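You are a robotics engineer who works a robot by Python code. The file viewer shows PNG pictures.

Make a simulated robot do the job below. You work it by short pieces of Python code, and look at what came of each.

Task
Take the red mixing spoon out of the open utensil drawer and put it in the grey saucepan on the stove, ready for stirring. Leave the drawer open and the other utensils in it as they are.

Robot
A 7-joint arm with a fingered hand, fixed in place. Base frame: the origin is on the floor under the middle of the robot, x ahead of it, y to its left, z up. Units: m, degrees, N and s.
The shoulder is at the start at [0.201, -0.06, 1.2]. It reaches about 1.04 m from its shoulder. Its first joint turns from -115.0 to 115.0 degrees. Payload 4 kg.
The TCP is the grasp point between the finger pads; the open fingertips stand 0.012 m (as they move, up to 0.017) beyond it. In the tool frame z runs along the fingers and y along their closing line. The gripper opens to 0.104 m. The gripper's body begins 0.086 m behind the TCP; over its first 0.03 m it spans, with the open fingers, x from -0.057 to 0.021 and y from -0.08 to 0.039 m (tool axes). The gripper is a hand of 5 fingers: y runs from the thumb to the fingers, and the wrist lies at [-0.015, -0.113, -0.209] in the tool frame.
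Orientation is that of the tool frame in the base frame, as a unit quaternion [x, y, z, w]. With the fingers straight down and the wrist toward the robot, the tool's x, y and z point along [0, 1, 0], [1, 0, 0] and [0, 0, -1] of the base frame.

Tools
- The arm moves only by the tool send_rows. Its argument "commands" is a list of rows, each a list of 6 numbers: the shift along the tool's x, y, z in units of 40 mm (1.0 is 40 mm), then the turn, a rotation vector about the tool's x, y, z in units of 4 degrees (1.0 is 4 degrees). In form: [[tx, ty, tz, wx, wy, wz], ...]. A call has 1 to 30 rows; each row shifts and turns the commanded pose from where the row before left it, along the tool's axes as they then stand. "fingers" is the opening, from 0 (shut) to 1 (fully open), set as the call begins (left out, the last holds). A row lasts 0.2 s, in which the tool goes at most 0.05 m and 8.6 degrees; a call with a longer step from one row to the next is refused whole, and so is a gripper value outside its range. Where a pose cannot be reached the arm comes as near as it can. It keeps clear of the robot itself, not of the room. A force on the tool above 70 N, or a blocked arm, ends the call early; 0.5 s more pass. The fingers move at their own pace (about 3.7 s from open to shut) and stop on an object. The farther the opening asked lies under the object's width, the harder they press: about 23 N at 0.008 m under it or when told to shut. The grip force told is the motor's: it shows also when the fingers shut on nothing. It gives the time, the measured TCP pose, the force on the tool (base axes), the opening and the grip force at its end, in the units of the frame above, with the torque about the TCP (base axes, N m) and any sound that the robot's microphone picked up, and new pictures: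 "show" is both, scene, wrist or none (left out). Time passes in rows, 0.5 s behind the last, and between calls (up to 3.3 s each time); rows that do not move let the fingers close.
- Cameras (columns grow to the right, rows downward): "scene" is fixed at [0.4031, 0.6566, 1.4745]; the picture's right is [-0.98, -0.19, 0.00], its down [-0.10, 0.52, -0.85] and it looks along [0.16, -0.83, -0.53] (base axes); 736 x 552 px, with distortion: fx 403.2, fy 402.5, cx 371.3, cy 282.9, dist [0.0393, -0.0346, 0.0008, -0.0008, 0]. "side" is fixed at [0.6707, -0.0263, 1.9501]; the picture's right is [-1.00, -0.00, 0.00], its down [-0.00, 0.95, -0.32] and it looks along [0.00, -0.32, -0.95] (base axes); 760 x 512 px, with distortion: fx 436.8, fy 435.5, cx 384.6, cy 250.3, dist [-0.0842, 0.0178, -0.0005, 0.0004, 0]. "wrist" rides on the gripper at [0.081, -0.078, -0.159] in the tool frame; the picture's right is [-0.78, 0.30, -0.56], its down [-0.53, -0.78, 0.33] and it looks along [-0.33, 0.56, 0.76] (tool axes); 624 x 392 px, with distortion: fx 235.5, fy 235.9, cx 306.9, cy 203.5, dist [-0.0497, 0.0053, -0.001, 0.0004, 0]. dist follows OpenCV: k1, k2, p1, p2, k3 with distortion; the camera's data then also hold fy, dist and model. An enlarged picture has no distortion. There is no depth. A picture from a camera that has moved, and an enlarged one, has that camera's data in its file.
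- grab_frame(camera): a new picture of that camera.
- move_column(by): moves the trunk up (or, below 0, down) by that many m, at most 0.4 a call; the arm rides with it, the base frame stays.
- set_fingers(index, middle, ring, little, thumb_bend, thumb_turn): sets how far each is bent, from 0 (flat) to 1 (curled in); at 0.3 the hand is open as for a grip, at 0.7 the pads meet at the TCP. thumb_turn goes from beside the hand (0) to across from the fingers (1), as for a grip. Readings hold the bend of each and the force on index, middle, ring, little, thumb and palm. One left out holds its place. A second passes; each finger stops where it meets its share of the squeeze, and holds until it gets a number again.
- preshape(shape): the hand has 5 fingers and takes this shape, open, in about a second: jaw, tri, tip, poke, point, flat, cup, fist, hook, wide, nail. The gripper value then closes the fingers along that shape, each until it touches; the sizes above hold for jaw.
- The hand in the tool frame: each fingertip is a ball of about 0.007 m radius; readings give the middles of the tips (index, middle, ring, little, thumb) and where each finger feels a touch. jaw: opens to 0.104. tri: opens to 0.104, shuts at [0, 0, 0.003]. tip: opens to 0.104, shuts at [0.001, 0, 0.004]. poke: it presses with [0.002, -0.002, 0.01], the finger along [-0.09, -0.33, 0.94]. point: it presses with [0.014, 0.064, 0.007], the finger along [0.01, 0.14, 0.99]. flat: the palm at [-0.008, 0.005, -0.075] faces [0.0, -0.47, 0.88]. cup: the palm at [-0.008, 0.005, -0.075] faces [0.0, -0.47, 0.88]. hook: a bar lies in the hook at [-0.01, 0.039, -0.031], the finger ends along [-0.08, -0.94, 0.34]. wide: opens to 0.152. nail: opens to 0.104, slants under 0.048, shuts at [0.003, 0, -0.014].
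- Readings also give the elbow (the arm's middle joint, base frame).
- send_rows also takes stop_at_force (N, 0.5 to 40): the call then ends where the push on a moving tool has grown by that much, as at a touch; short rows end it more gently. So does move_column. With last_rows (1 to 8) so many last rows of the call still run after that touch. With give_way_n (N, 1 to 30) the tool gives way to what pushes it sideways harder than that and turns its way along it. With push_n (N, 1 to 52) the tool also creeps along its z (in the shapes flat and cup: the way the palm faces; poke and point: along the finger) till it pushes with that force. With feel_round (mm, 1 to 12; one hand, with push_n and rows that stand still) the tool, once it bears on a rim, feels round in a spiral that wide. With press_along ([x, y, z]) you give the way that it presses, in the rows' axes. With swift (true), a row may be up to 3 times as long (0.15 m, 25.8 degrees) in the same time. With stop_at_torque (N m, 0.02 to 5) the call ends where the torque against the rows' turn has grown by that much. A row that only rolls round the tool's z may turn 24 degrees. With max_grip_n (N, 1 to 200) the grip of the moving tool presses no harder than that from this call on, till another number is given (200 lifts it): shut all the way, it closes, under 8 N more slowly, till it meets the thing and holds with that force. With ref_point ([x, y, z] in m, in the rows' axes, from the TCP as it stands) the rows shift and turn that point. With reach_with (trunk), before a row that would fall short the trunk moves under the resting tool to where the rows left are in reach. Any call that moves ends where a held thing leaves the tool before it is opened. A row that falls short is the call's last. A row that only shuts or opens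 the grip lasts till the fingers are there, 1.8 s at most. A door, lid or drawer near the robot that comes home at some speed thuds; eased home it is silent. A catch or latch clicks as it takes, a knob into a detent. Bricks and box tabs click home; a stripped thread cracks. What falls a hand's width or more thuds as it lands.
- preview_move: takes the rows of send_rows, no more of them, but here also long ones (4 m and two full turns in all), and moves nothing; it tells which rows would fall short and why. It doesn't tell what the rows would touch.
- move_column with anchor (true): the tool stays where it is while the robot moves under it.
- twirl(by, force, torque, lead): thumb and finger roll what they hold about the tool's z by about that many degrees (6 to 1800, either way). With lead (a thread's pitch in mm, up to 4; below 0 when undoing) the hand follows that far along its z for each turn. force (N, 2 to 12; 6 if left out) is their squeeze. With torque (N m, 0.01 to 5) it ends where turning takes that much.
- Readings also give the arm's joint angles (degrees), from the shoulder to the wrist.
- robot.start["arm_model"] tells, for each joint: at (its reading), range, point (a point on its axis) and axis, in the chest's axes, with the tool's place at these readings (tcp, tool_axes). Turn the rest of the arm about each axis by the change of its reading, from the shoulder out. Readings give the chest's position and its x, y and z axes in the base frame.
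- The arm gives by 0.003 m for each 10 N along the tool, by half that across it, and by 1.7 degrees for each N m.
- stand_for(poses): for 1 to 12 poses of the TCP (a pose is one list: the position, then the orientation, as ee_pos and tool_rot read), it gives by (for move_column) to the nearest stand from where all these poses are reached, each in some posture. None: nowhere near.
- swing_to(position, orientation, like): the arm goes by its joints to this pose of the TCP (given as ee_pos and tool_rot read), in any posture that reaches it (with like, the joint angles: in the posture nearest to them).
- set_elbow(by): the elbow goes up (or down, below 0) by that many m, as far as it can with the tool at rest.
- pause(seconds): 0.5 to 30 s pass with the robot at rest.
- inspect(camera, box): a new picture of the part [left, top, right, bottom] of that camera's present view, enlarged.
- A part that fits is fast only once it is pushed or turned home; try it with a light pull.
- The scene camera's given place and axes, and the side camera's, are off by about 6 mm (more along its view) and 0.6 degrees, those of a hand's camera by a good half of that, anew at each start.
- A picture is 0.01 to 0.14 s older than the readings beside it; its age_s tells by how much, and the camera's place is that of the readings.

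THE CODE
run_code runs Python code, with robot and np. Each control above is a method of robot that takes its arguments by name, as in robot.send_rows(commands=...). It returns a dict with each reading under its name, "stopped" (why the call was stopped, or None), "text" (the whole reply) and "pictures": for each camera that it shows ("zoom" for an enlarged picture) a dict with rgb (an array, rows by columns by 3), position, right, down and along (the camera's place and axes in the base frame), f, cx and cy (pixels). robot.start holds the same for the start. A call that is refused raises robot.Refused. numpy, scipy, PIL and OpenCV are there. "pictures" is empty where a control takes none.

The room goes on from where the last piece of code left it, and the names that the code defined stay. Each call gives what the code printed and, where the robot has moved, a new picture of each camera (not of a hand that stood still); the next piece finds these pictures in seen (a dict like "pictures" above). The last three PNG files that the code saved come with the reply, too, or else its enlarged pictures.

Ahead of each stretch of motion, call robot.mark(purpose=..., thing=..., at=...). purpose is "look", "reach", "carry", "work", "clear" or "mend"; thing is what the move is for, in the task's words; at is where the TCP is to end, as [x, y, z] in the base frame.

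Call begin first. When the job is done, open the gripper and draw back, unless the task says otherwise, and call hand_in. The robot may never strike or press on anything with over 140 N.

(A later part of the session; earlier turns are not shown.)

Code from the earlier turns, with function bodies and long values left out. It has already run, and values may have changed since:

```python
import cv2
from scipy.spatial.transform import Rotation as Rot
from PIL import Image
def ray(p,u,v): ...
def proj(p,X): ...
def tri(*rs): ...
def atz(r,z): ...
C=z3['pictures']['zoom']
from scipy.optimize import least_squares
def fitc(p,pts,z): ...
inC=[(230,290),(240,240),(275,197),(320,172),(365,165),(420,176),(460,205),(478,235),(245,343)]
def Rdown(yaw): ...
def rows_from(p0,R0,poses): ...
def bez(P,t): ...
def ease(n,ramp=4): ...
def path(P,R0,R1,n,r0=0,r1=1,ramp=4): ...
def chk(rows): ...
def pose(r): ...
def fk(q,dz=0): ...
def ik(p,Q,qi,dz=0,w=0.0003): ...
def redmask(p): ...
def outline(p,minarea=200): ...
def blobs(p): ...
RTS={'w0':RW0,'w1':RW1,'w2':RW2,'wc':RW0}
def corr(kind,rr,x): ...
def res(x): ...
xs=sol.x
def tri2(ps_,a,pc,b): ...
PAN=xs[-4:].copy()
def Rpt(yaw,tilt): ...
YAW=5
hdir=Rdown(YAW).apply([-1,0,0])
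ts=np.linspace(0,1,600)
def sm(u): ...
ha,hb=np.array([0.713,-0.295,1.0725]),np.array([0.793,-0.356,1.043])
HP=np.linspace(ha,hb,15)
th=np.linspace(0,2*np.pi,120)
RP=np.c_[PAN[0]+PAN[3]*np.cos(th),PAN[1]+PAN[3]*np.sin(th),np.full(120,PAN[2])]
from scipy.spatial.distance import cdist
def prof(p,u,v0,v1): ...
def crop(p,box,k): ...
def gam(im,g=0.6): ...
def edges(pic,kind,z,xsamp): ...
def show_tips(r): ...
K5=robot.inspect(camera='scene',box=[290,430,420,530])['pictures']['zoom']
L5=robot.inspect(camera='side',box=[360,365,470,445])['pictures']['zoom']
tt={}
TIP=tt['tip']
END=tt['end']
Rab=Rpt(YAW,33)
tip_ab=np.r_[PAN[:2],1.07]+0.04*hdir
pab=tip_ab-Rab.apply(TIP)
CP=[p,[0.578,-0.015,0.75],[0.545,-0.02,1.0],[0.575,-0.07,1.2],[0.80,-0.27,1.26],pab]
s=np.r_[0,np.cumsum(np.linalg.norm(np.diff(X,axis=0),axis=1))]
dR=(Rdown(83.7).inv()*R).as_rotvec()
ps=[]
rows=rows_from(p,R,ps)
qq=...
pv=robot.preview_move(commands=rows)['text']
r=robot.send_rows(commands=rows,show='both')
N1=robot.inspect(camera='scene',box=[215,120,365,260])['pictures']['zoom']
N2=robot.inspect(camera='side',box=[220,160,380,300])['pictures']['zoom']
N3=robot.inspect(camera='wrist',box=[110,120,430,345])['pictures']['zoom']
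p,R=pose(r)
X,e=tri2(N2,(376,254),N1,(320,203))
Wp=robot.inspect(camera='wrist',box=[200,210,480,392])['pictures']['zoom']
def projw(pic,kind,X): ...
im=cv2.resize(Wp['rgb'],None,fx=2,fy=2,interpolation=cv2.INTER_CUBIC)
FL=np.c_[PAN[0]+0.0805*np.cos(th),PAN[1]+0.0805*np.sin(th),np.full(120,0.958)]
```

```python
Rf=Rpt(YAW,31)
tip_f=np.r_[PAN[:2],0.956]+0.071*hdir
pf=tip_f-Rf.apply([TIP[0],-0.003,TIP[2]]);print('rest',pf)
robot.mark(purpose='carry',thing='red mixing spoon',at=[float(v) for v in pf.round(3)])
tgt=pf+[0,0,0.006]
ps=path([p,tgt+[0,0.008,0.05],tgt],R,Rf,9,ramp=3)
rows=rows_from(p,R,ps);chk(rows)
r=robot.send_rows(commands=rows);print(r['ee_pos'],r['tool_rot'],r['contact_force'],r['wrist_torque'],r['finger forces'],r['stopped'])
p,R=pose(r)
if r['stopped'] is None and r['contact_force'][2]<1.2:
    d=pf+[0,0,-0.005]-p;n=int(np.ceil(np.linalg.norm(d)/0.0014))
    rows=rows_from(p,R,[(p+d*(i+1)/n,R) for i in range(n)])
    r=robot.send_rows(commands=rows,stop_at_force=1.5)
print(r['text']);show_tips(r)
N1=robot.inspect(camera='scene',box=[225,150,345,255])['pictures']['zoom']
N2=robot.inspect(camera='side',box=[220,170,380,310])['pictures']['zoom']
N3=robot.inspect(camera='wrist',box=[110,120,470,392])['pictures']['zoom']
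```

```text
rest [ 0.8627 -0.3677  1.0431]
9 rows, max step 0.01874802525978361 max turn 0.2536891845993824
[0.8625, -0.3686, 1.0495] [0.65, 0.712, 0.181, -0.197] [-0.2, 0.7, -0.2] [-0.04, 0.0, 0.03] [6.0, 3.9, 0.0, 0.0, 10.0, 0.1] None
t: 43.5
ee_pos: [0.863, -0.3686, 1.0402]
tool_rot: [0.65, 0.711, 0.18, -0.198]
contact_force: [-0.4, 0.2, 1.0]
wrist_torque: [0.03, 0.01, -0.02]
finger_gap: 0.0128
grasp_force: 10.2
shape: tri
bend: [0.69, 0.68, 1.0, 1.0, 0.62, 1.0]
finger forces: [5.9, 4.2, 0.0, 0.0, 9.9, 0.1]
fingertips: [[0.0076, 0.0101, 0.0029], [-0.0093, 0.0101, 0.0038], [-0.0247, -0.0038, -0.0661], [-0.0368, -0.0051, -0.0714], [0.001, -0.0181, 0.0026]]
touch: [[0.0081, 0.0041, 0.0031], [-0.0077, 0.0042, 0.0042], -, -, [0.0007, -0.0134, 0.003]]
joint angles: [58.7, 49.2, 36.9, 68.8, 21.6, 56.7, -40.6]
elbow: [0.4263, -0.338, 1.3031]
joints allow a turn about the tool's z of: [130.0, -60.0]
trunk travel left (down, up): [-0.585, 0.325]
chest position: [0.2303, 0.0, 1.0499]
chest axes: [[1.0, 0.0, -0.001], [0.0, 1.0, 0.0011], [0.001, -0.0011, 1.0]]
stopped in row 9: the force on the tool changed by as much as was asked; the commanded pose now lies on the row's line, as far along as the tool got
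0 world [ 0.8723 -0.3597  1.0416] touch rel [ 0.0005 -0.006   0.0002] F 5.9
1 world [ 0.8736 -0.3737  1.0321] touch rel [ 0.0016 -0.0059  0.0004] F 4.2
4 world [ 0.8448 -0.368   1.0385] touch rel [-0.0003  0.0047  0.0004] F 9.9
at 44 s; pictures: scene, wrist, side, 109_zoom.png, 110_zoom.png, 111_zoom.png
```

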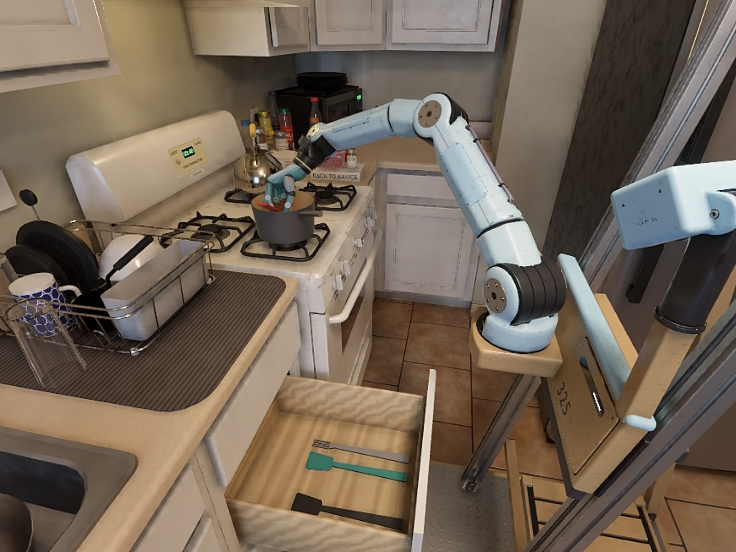

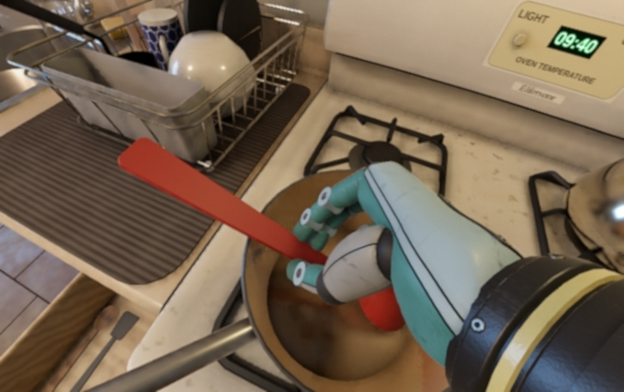

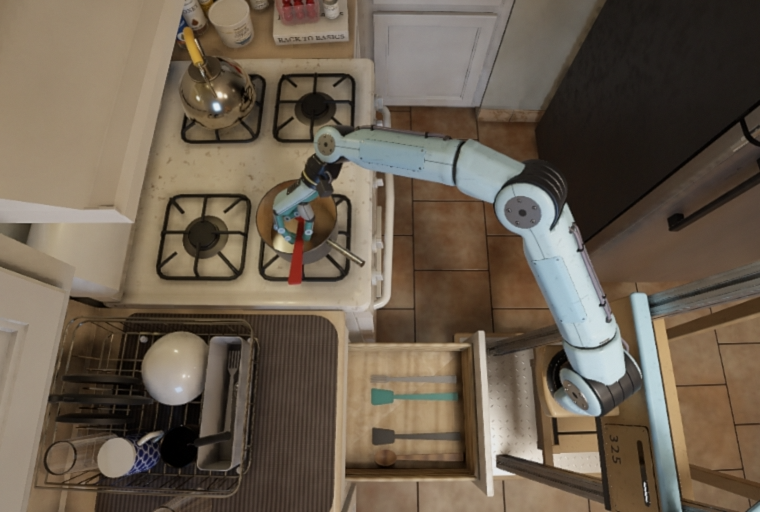

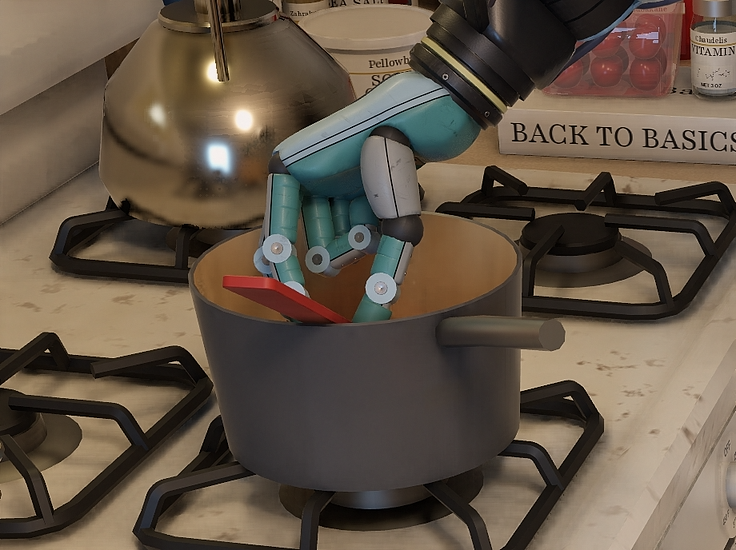

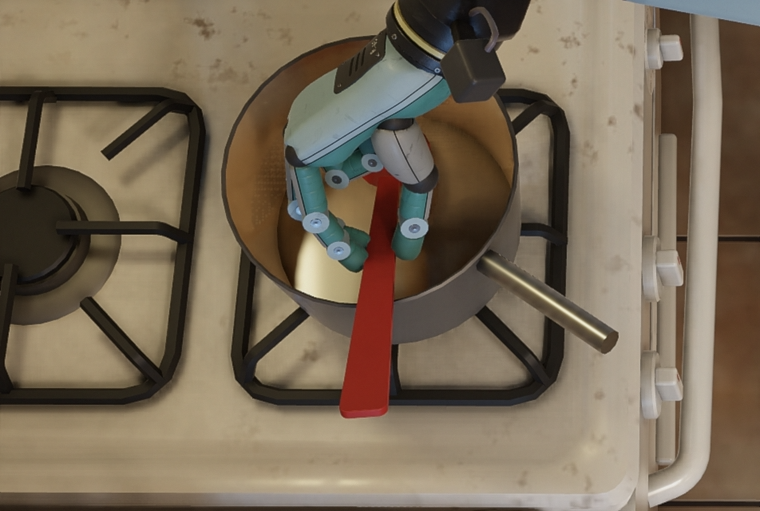

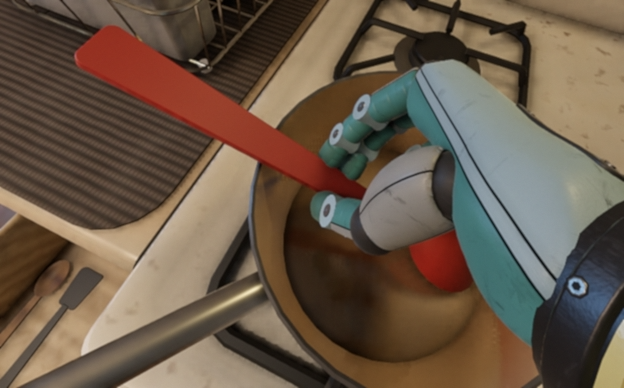

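```python
p,R=pose(r)
out=np.array([0.72,-0.38,1.24])
robot.mark(purpose='clear',thing='red mixing spoon',at=[float(v) for v in out])
r=robot.send_rows(commands=[[0]*6],fingers=0.35);print(r['finger_gap'],r['finger forces'],r['contact_force'],r['stopped'],r.get('heard'))
p,R=pose(r)
if max(r['finger forces'])<0.6:
    ps=path([p,p+[0,-0.025,0.09],p+[-0.02,-0.025,0.18],out],R,Rpt(YAW,15),13,0.3,1,ramp=3)
    rows=rows_from(p,R,ps);chk(rows)
    r=robot.send_rows(commands=rows,fingers=1);print(r['text'])
N1=robot.inspect(camera='scene',box=[230,170,350,270])['pictures']['zoom']
N2=robot.inspect(camera='side',box=[240,160,380,290])['pictures']['zoom']
A3=robot.inspect(camera='side',box=[340,350,500,490])['pictures']['zoom']
```

```text
0.0364 [0.1, 0.0, 0.0, 0.0, 0.0, 0.0] [-0.4, 0.4, 0.6] None None
13 rows, max step 0.026593070723185605 max turn 2.200471219709656
t: 48.4
ee_pos: [0.7192, -0.3792, 1.2411]
tool_rot: [0.671, 0.73, 0.09, -0.097]
contact_force: [-0.3, -0.5, 0.0]
wrist_torque: [0.02, -0.01, 0.0]
finger_gap: 0.0992
grasp_force: 0.1
shape: tri
bend: [0.3, 0.3, 0.95, 0.96, 0.33, 0.97]
finger forces: [0.1, 0.0, 0.1, 0.0, 0.0, 0.0]
fingertips: [[0.0088, 0.0577, 0.0028], [-0.0077, 0.0593, 0.0034], [-0.0249, -0.0071, -0.0562], [-0.0375, -0.0077, -0.0622], [0.0002, -0.0588, 0.0013]]
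joint angles: [72.3, 21.5, 37.4, 77.7, 23.8, 67.1, -44.6]
elbow: [0.3076, -0.2286, 1.4326]
joints allow a turn about the tool's z of: [140.0, -70.0]
trunk travel left (down, up): [-0.585, 0.325]
chest position: [0.2301, 0.0002, 1.0499]
chest axes: [[1.0, 0.0, -0.0008], [0.0, 1.0, 0.0009], [0.0008, -0.0009, 1.0]]
at 48 s; pictures: scene, wrist, side, 115_zoom.png, 116_zoom.png, 117_zoom.png
```

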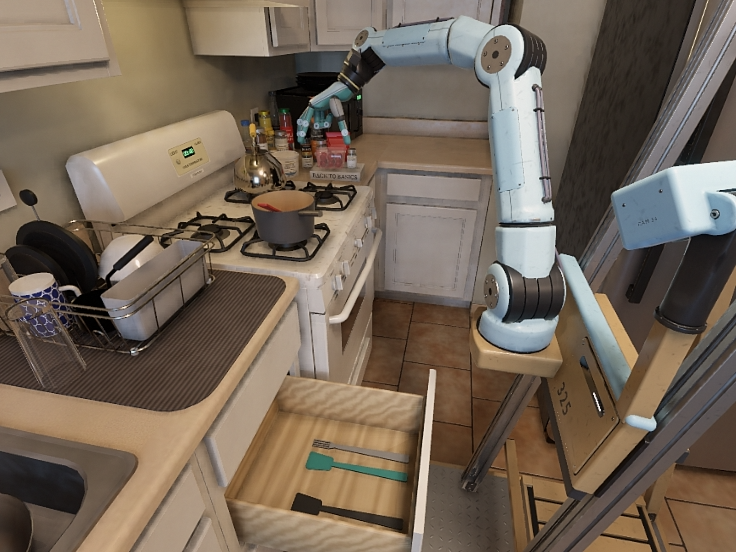

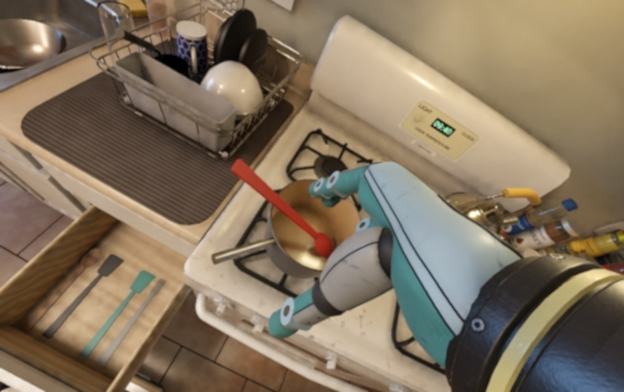

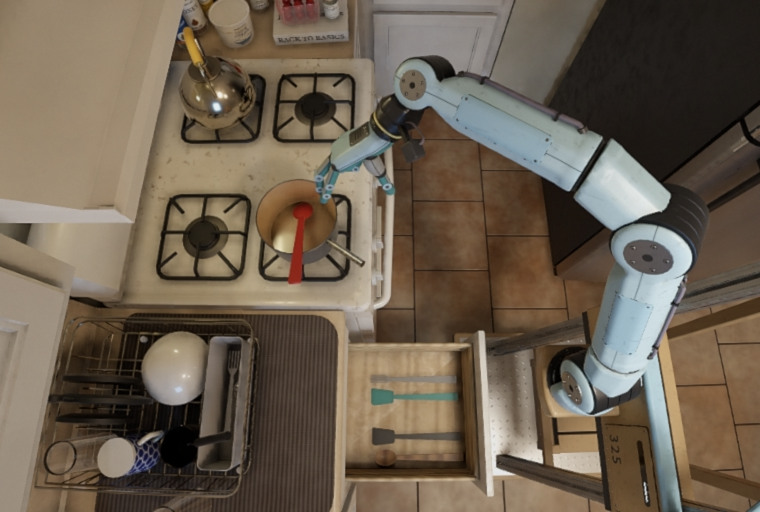

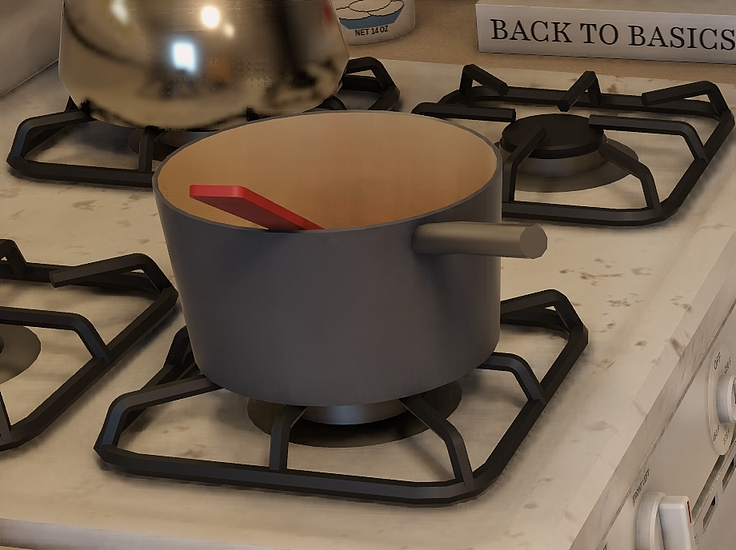

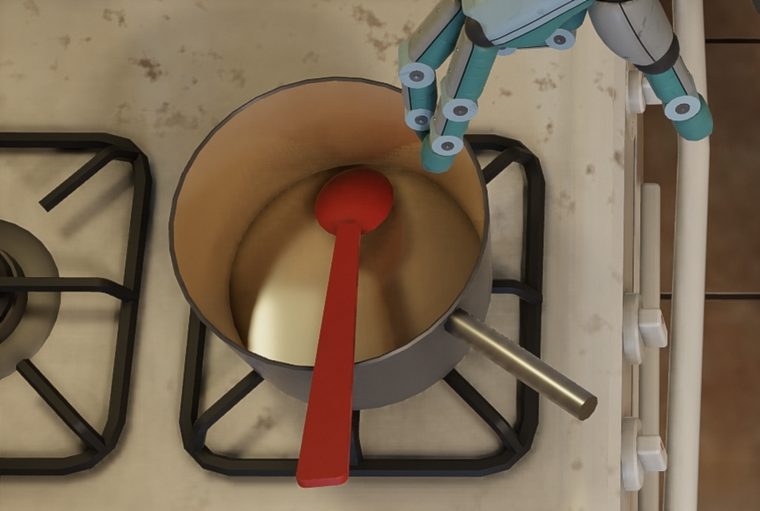

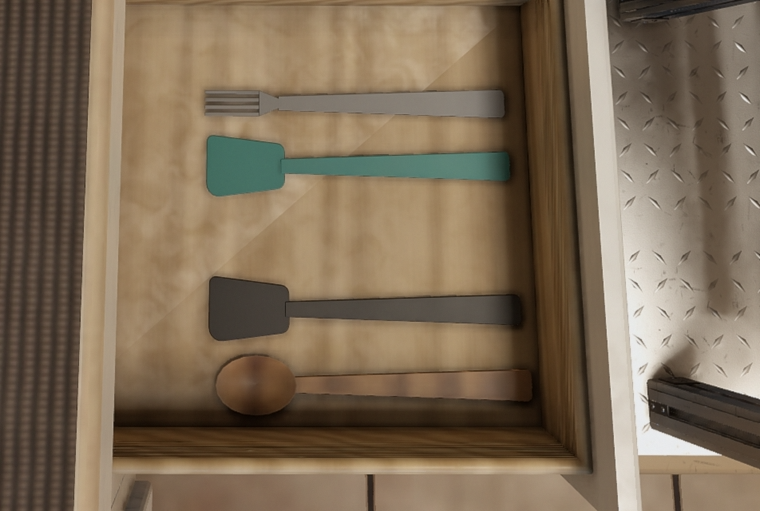

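Request:
hand_in()

```text
Handed in.
```

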